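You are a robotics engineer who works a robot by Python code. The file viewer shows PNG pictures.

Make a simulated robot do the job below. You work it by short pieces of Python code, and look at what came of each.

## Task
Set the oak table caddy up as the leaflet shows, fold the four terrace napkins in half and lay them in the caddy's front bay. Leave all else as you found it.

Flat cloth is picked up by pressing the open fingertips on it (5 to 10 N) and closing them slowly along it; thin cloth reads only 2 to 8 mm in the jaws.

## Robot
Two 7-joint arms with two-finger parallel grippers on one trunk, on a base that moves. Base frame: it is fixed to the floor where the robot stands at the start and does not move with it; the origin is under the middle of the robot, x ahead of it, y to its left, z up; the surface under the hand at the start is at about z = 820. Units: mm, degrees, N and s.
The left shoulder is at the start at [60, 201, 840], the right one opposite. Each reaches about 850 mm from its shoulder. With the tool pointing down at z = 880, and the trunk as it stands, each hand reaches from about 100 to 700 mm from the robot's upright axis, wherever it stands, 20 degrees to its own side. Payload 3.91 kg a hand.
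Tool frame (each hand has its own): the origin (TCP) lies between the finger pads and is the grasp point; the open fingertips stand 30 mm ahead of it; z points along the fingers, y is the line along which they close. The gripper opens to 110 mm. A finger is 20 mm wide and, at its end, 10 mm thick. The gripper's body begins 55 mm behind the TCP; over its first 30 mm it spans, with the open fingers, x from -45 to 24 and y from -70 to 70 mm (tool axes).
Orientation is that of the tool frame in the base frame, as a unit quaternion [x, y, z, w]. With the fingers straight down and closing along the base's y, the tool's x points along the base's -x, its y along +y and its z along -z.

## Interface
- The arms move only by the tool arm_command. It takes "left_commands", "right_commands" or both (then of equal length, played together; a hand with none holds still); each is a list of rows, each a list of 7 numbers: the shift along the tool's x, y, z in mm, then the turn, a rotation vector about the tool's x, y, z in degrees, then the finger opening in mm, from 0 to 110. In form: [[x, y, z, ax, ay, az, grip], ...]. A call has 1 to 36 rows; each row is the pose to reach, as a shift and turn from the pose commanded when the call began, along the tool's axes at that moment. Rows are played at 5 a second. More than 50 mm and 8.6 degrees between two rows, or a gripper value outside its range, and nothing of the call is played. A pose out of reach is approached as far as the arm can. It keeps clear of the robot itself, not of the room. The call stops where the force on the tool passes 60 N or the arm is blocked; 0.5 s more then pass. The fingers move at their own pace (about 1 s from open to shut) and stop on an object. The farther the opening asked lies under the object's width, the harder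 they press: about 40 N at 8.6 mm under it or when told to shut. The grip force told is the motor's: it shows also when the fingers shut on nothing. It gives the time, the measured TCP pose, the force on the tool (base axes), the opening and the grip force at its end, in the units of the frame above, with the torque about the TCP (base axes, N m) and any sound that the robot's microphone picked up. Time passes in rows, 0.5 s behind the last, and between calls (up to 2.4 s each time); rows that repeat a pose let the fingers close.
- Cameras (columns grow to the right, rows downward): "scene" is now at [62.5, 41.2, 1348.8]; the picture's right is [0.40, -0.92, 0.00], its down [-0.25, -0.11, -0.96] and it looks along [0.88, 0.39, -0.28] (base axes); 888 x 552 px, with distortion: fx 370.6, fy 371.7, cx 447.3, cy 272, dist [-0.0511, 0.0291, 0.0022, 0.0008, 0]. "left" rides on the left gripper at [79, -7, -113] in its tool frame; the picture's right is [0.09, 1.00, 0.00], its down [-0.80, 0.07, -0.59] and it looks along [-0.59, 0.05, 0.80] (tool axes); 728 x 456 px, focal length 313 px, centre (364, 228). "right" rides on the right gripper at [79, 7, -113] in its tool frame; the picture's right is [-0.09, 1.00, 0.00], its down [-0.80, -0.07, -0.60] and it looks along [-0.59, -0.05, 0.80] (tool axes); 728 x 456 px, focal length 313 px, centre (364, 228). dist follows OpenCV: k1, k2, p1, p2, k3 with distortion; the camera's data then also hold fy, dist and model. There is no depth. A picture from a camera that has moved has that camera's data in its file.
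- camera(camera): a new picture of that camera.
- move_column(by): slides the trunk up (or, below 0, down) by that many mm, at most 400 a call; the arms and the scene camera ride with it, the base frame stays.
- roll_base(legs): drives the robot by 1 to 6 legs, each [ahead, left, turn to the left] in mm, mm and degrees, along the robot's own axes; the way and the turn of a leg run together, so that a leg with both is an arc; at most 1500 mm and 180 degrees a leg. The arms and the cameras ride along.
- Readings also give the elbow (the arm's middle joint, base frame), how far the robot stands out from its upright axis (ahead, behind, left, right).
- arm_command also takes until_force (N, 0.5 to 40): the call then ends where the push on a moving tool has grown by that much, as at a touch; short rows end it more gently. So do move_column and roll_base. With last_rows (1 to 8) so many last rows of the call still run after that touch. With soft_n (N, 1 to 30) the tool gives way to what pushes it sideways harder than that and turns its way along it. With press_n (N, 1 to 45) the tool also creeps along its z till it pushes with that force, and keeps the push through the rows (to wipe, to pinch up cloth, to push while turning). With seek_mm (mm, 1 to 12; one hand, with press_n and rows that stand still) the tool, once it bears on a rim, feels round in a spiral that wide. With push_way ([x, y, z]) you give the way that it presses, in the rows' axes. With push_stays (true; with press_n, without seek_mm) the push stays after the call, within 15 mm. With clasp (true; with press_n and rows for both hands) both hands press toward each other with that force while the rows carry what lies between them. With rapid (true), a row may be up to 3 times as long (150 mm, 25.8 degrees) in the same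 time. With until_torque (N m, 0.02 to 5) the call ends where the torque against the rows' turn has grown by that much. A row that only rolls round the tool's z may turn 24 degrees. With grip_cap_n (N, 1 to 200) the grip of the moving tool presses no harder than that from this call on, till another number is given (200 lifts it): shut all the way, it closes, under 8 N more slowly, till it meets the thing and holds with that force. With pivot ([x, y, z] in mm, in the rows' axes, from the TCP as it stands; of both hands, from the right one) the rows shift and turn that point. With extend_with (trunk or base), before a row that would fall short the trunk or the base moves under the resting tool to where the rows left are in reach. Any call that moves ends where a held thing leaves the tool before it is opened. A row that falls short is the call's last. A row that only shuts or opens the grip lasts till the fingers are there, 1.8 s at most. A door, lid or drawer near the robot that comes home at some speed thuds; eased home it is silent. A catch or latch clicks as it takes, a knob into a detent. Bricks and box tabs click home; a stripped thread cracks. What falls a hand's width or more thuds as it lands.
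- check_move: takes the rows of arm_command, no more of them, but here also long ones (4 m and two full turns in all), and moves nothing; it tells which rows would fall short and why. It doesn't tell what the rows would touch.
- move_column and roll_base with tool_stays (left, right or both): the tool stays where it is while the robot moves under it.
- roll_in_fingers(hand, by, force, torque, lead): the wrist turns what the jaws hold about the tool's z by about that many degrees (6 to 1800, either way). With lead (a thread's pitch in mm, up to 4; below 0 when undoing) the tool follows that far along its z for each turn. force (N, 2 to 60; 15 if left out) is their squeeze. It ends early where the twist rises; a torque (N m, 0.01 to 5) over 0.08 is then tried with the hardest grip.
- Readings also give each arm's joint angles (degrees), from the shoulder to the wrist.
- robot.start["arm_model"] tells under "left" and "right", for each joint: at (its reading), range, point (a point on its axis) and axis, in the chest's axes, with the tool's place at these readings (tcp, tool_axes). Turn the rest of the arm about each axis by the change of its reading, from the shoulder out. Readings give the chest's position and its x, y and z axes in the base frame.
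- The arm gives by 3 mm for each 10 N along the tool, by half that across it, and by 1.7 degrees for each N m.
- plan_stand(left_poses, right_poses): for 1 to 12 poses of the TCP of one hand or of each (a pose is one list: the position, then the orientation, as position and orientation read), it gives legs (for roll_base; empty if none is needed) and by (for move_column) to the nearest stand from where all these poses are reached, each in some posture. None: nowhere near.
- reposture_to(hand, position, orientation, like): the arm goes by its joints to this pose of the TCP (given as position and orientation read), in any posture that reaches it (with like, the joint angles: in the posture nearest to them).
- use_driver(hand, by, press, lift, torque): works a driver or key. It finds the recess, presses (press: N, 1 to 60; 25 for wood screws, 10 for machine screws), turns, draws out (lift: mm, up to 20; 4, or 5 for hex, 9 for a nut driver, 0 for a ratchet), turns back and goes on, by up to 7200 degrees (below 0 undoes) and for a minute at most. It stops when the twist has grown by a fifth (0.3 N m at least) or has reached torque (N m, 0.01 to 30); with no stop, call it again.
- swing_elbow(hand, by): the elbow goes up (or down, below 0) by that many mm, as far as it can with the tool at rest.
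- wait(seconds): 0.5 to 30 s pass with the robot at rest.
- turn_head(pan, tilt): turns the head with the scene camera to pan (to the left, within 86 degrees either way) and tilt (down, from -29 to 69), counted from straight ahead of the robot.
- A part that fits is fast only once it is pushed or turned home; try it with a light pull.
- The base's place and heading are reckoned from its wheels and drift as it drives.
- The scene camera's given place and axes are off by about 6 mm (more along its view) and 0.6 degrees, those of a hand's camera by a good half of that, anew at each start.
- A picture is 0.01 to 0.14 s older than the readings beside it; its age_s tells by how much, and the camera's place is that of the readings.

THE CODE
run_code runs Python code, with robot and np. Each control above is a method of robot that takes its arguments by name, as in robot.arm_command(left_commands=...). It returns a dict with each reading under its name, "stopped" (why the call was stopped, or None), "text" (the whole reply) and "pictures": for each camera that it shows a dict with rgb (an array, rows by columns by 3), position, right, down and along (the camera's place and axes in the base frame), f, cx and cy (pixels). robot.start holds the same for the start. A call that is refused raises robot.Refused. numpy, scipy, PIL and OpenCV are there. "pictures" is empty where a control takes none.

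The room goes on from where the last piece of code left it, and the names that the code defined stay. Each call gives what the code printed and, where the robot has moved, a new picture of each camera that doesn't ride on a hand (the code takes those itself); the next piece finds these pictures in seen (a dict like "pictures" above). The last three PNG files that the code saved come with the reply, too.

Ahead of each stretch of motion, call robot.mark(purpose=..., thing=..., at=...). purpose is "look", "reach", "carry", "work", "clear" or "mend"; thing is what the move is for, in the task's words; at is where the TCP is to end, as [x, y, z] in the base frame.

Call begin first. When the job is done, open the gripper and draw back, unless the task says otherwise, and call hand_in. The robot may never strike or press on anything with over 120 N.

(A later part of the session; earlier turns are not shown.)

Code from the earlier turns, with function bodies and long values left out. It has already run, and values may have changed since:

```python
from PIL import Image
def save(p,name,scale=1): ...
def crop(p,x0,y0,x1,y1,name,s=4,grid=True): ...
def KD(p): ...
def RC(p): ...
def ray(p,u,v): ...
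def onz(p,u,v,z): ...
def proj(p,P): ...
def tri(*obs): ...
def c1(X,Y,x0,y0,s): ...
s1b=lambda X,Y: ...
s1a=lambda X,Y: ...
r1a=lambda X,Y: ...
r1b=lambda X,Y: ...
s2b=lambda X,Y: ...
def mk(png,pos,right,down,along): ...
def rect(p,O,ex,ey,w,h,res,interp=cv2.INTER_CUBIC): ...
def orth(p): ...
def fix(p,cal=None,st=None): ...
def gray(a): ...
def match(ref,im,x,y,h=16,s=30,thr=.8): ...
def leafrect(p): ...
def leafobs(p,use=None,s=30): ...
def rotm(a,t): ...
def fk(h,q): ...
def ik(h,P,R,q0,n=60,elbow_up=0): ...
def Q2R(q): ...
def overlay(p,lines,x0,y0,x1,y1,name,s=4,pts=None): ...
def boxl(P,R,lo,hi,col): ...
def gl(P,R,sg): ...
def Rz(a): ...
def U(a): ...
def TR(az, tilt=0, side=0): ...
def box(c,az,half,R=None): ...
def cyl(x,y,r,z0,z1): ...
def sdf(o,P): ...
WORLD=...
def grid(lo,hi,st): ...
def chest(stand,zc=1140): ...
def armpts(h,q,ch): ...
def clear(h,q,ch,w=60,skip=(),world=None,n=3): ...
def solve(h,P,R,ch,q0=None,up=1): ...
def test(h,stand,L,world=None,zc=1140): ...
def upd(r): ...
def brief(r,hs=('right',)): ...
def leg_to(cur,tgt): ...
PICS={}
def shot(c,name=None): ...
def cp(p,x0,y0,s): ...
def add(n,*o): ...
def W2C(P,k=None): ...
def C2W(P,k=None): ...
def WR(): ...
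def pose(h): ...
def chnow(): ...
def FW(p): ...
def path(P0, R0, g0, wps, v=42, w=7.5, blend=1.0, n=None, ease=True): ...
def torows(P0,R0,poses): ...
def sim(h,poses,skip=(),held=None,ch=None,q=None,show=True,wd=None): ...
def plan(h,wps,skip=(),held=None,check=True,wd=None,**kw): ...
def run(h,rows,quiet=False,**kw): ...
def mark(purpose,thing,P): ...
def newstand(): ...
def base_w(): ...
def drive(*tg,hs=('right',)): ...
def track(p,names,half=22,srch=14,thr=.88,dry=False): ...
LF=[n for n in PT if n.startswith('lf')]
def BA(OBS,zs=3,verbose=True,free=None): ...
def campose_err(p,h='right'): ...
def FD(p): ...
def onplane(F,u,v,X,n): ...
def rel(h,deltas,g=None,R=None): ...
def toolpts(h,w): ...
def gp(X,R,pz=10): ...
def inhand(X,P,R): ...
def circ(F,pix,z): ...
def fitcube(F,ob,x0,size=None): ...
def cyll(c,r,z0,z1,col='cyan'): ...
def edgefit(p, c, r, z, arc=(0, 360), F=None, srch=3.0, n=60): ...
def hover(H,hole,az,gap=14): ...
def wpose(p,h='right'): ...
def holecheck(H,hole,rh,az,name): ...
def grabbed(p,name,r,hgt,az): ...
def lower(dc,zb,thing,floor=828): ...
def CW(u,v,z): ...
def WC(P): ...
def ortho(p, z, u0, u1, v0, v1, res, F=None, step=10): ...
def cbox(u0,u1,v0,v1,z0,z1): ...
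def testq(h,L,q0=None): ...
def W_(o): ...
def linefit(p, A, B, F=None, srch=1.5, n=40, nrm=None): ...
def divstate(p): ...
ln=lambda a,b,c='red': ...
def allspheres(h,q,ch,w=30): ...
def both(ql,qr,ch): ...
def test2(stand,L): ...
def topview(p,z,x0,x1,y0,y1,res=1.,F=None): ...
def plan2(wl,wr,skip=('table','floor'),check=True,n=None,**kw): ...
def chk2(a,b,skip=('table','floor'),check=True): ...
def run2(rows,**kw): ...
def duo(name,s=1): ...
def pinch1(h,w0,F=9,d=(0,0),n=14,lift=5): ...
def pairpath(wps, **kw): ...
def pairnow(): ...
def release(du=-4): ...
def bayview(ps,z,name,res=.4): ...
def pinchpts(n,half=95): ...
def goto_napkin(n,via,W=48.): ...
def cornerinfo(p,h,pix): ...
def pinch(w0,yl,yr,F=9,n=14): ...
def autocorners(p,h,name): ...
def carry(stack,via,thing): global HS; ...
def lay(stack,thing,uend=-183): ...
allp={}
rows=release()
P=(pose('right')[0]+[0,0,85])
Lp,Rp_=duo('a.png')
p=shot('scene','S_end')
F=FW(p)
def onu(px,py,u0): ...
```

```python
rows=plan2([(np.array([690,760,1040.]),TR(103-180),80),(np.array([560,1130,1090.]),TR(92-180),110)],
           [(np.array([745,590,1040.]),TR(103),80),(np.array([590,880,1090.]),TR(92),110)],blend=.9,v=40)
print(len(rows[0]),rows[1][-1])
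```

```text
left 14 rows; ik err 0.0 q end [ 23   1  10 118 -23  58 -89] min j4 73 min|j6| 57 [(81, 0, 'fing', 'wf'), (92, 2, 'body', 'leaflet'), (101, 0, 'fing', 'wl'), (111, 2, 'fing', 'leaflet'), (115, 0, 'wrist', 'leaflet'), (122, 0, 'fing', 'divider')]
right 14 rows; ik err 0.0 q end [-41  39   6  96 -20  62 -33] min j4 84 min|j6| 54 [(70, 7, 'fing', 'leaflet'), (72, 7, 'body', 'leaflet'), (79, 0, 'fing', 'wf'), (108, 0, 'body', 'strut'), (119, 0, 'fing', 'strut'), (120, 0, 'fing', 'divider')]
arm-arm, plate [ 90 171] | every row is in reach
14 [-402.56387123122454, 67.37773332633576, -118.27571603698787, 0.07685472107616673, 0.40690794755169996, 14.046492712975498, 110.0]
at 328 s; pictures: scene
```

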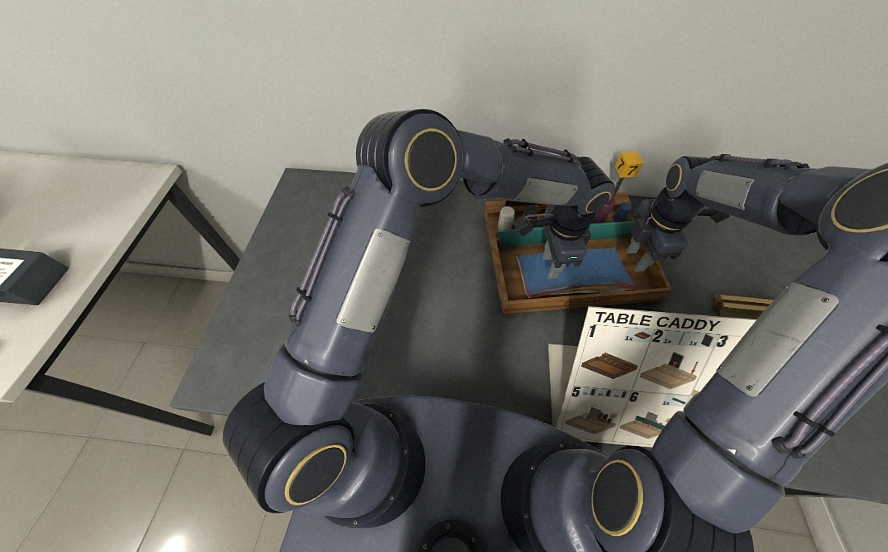

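```python
E=np.array([600,1020,1030.])
rows=plan2([(np.array([700,770,1030.]),TR(103-180),80),(np.array([575,1240,1030.]),TR(93-180),110)],
           [(np.array([752,595,1030.]),TR(103),80),(E,TR(93),110)],blend=.9,v=42)
mark("clear","table caddy",E); r=run2(rows)
p=shot('scene','S_fin')
Image.fromarray(p['rgb'][140:330,460:690]).resize((1150,950),Image.LANCZOS).save('c.png')
print([k for k in PICS][:12])
print(track(p,['inFL','inFR']+LF,dry=True))
```

```text
left 16 rows; ik err 0.0 q end [  41   14    9  108  -25   50 -105] min j4 73 min|j6| 49 [(79, 0, 'fing', 'wf'), (99, 0, 'body', 'leaflet'), (99, 0, 'fing', 'wl'), (117, 0, 'wrist', 'leaflet'), (119, 0, 'fing', 'divider'), (122, 1, 'fing', 'leaflet')]
right 16 rows; ik err 0.0 q end [-50  62   5  71 -19  64 -29] min j4 71 min|j6| 54 [(78, 0, 'fing', 'wf'), (96, 6, 'body', 'leaflet'), (101, 6, 'fing', 'leaflet'), (109, 0, 'body', 'strut'), (118, 0, 'fing', 'divider'), (121, 0, 'fing', 'strut')]
arm-arm, plate [ 90 167] | every row is in reach
t 332.7 stopped: None base [233.1, 810.2, -0.6] chest z 1143.0
  left [586.7, 1241.0, 1028.5] [0.694, 0.72, -0.002, 0.001] F [0.2, 0.0, 0.1] T [0.0, 0.05, 0.0] w 107.6 0.0 q [38.5, 13.1, 6.6, 108.6, -24.1, 49.9, -105.1]
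  right [611.1, 1020.9, 1029.3] [0.72, -0.694, 0.002, -0.001] F [0.2, -0.9, -0.1] T [0.14, 0.01, -0.01] w 109.2 0.0 q [-50.4, 61.8, 5.0, 71.9, -18.4, 63.9, -28.8]
   left joints allow a turn about the tool's z of : [70.0, -340.0]
   right joints allow a turn about the tool's z of : [240.0, -160.0]
   stops so far : 1
  world [ 574.6 1240.6 1028.5] [ 602.  1020.8 1029.3]
['S3', 'R3', 'L3', 'S4', 'R4', 'L4', 'R5', 'R6', 'S5', 'R7', 'R8', 'S6']
[('inFL', [0.6, 0.3, 0.0]), ('inFR', [1.2, 0.5, 0.0]), ('lf4', [0.6, 1.9, 1.3]), ('lf6', [0.4, 2.1, 1.1]), ('lf8', [0.3, 2.1, 0.9]), ('lf9', [0.4, 2.1, 1.1]), ('lf10', [0.3, 2.2, 0.8]), ('lf11', [0.4, 2.0, 1.0]), ('lf12', [0.2, 1.9, 0.6]), ('lf13', [0.3, 2.0, 0.8]), ('lf14', [0.2, 2.4, 0.8]), ('lf16', [0.1, 1.8, 0.5]), ('lf17', [0.4, 1.9, 1.0]), ('lf18', [0.2, 1.7, 0.6]), ('lf34', [-0.0, 2.6, 0.4]), ('lf35', [0.2, 1.6, 0.7]), ('lf38', [0.5, 2.1, 1.3]), ('lf15', [0.2, 2.0, 0.7])]
at 333 s; pictures: scene, c.png
```

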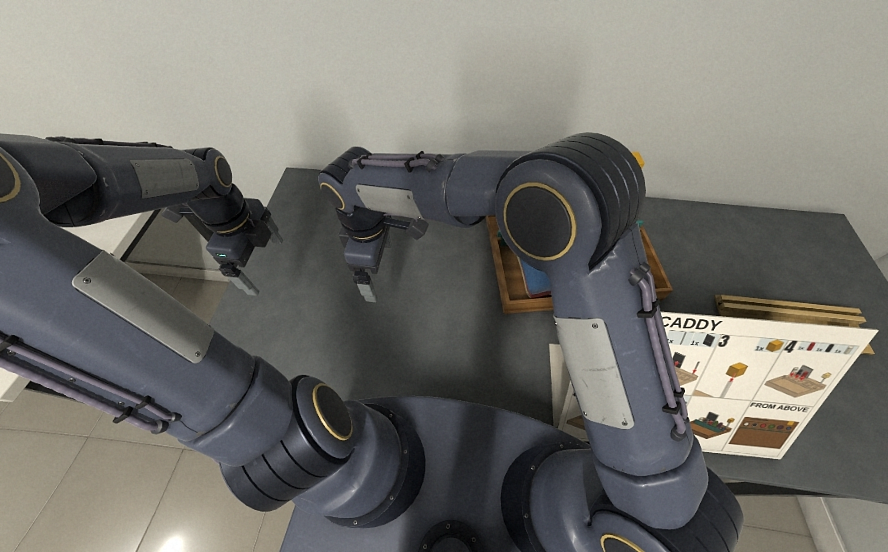

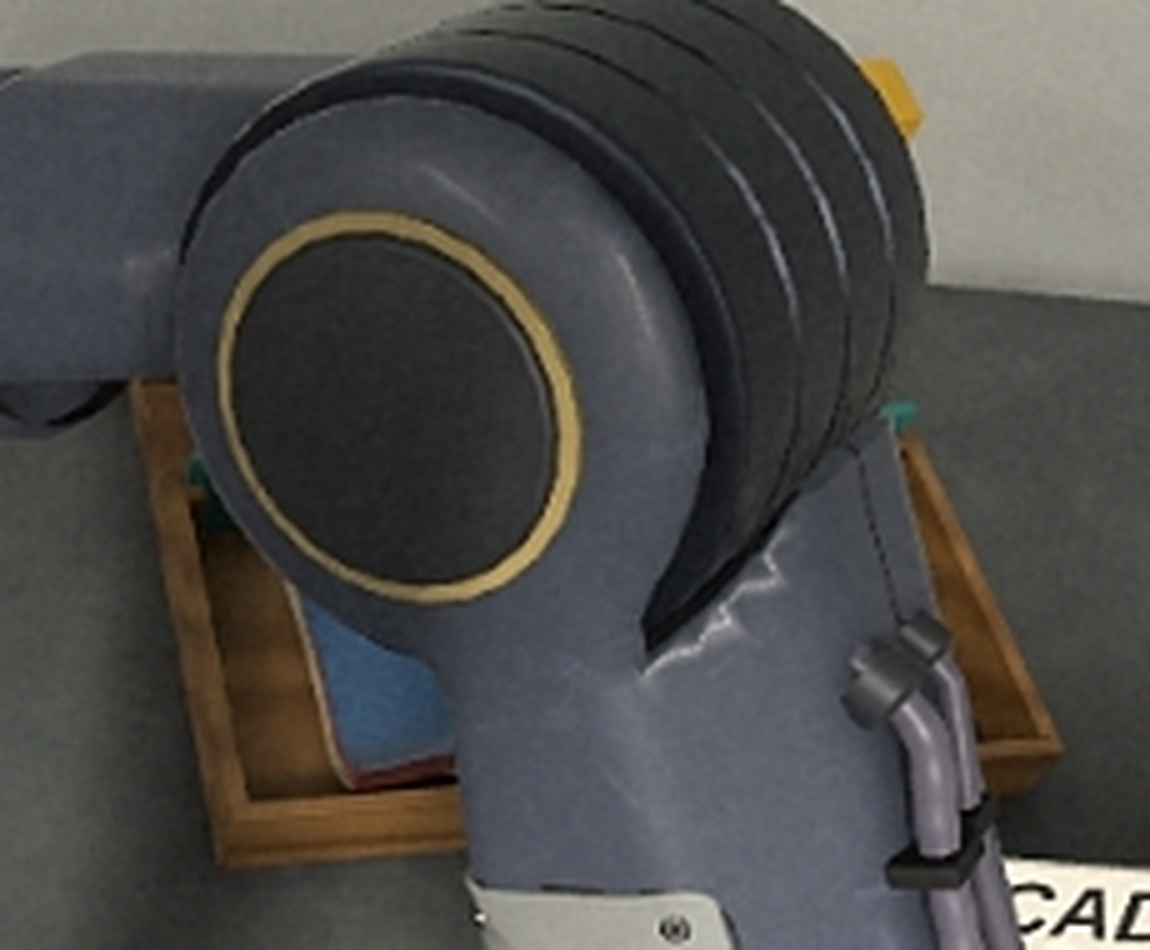

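```python
Lp=shot('left');Image.fromarray(Lp['rgb']).resize((1456,912),Image.LANCZOS).save('a.png')
best=None
for k_,q_ in allp.values():
    F=FW(q_);c=WORLD['leaflet'][1];d=c-F['position'];n=WORLD['leaflet'][2][:,2]
    u,v=proj(F,c)[0]
    if d@F['along']>0 and 100<u<q_['rgb'].shape[1]-100 and 50<v<q_['rgb'].shape[0]-100 and abs(d@n)/np.linalg.norm(d)>.6 and d[0]>0: print(k_,q_['cam'],round(np.linalg.norm(d)),round(u),round(v)); best=q_ if best is None or np.linalg.norm(d)<np.linalg.norm(c-FW(best)['position']) else best
Image.fromarray(best['rgb']).resize((best['rgb'].shape[1]*2,best['rgb'].shape[0]*2),Image.LANCZOS).save('b.png')
```

```text
obs scene 720 343 397
obs scene 879 391 260
obs scene 883 288 132
obs left 513 358 209
S8 scene 684 428 371
S17 scene 778 688 387
S3 scene 728 553 347
S9 scene 684 428 372
S10 scene 684 428 372
S11 scene 684 428 372
S12 scene 684 428 372
S13 scene 684 428 371
S14 scene 684 429 372
S15 scene 684 429 372
S16 scene 685 428 371
at 333 s; pictures: a.png, b.png
```

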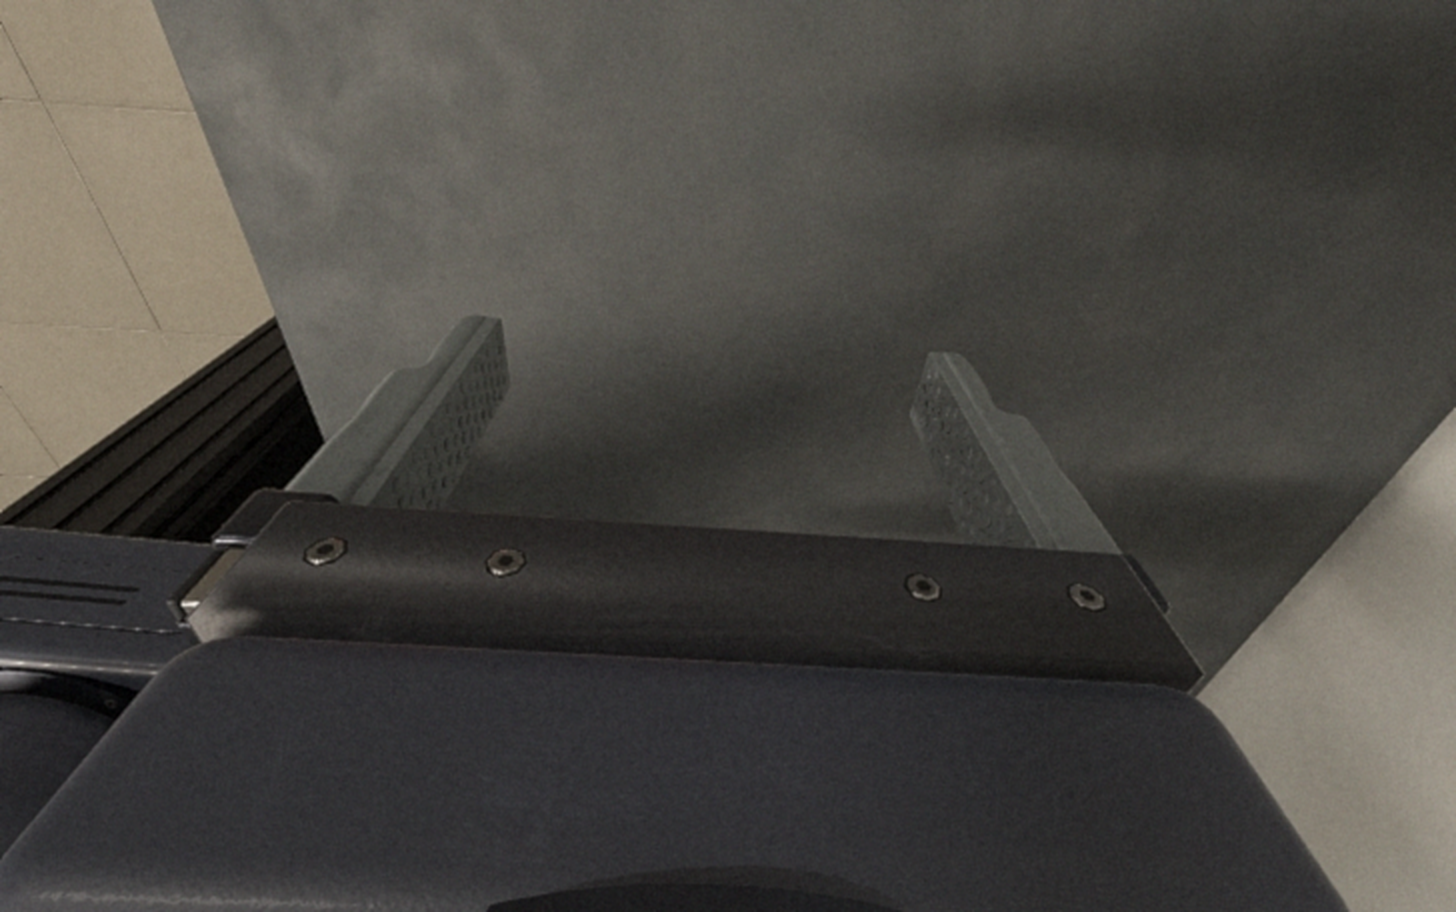

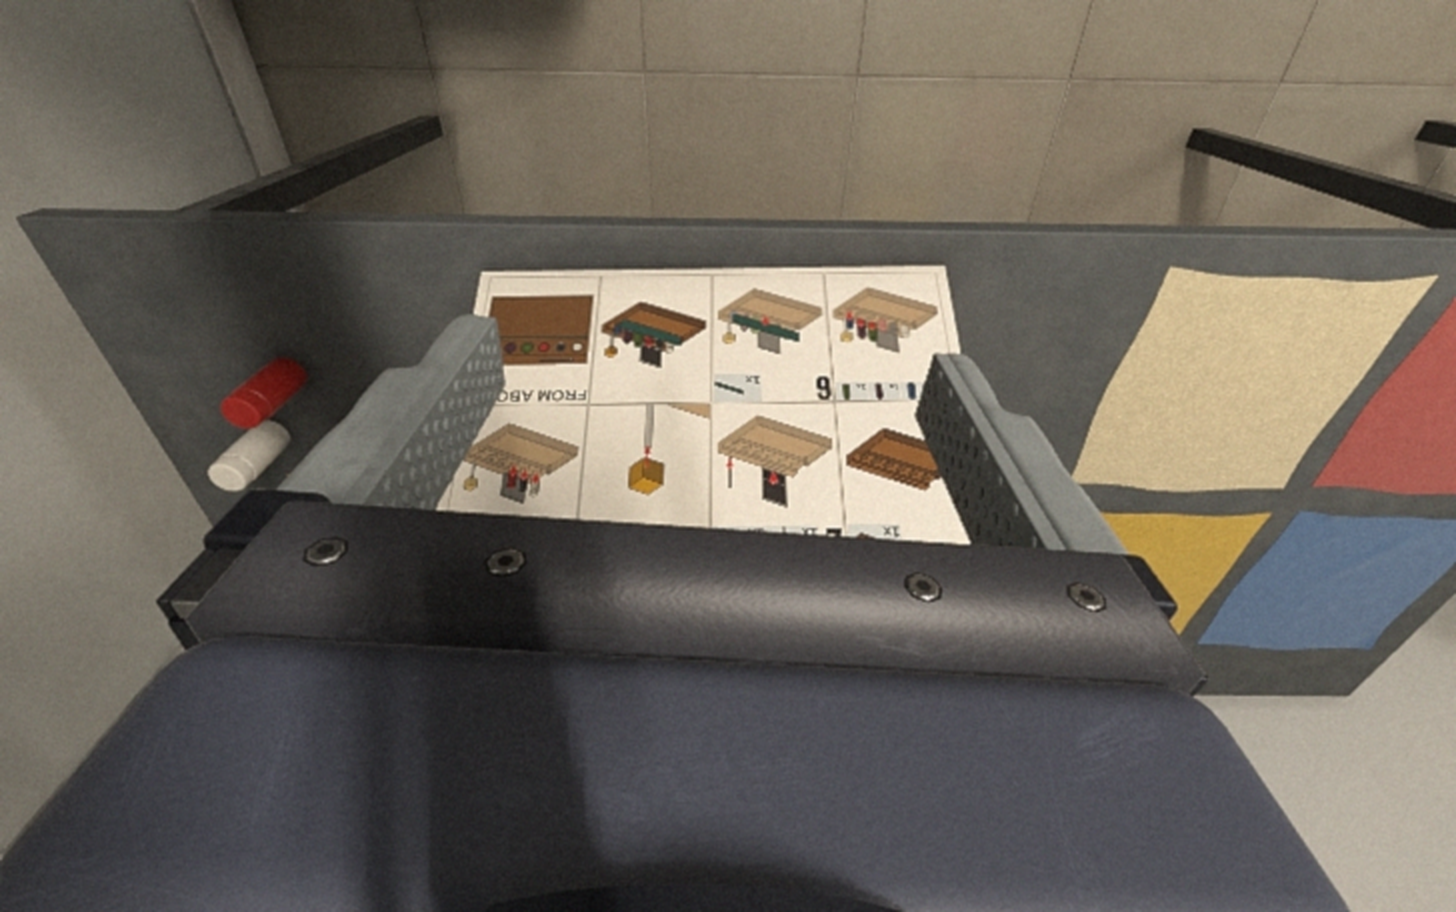

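Request:
hand_in()

```text
Handed in.
```

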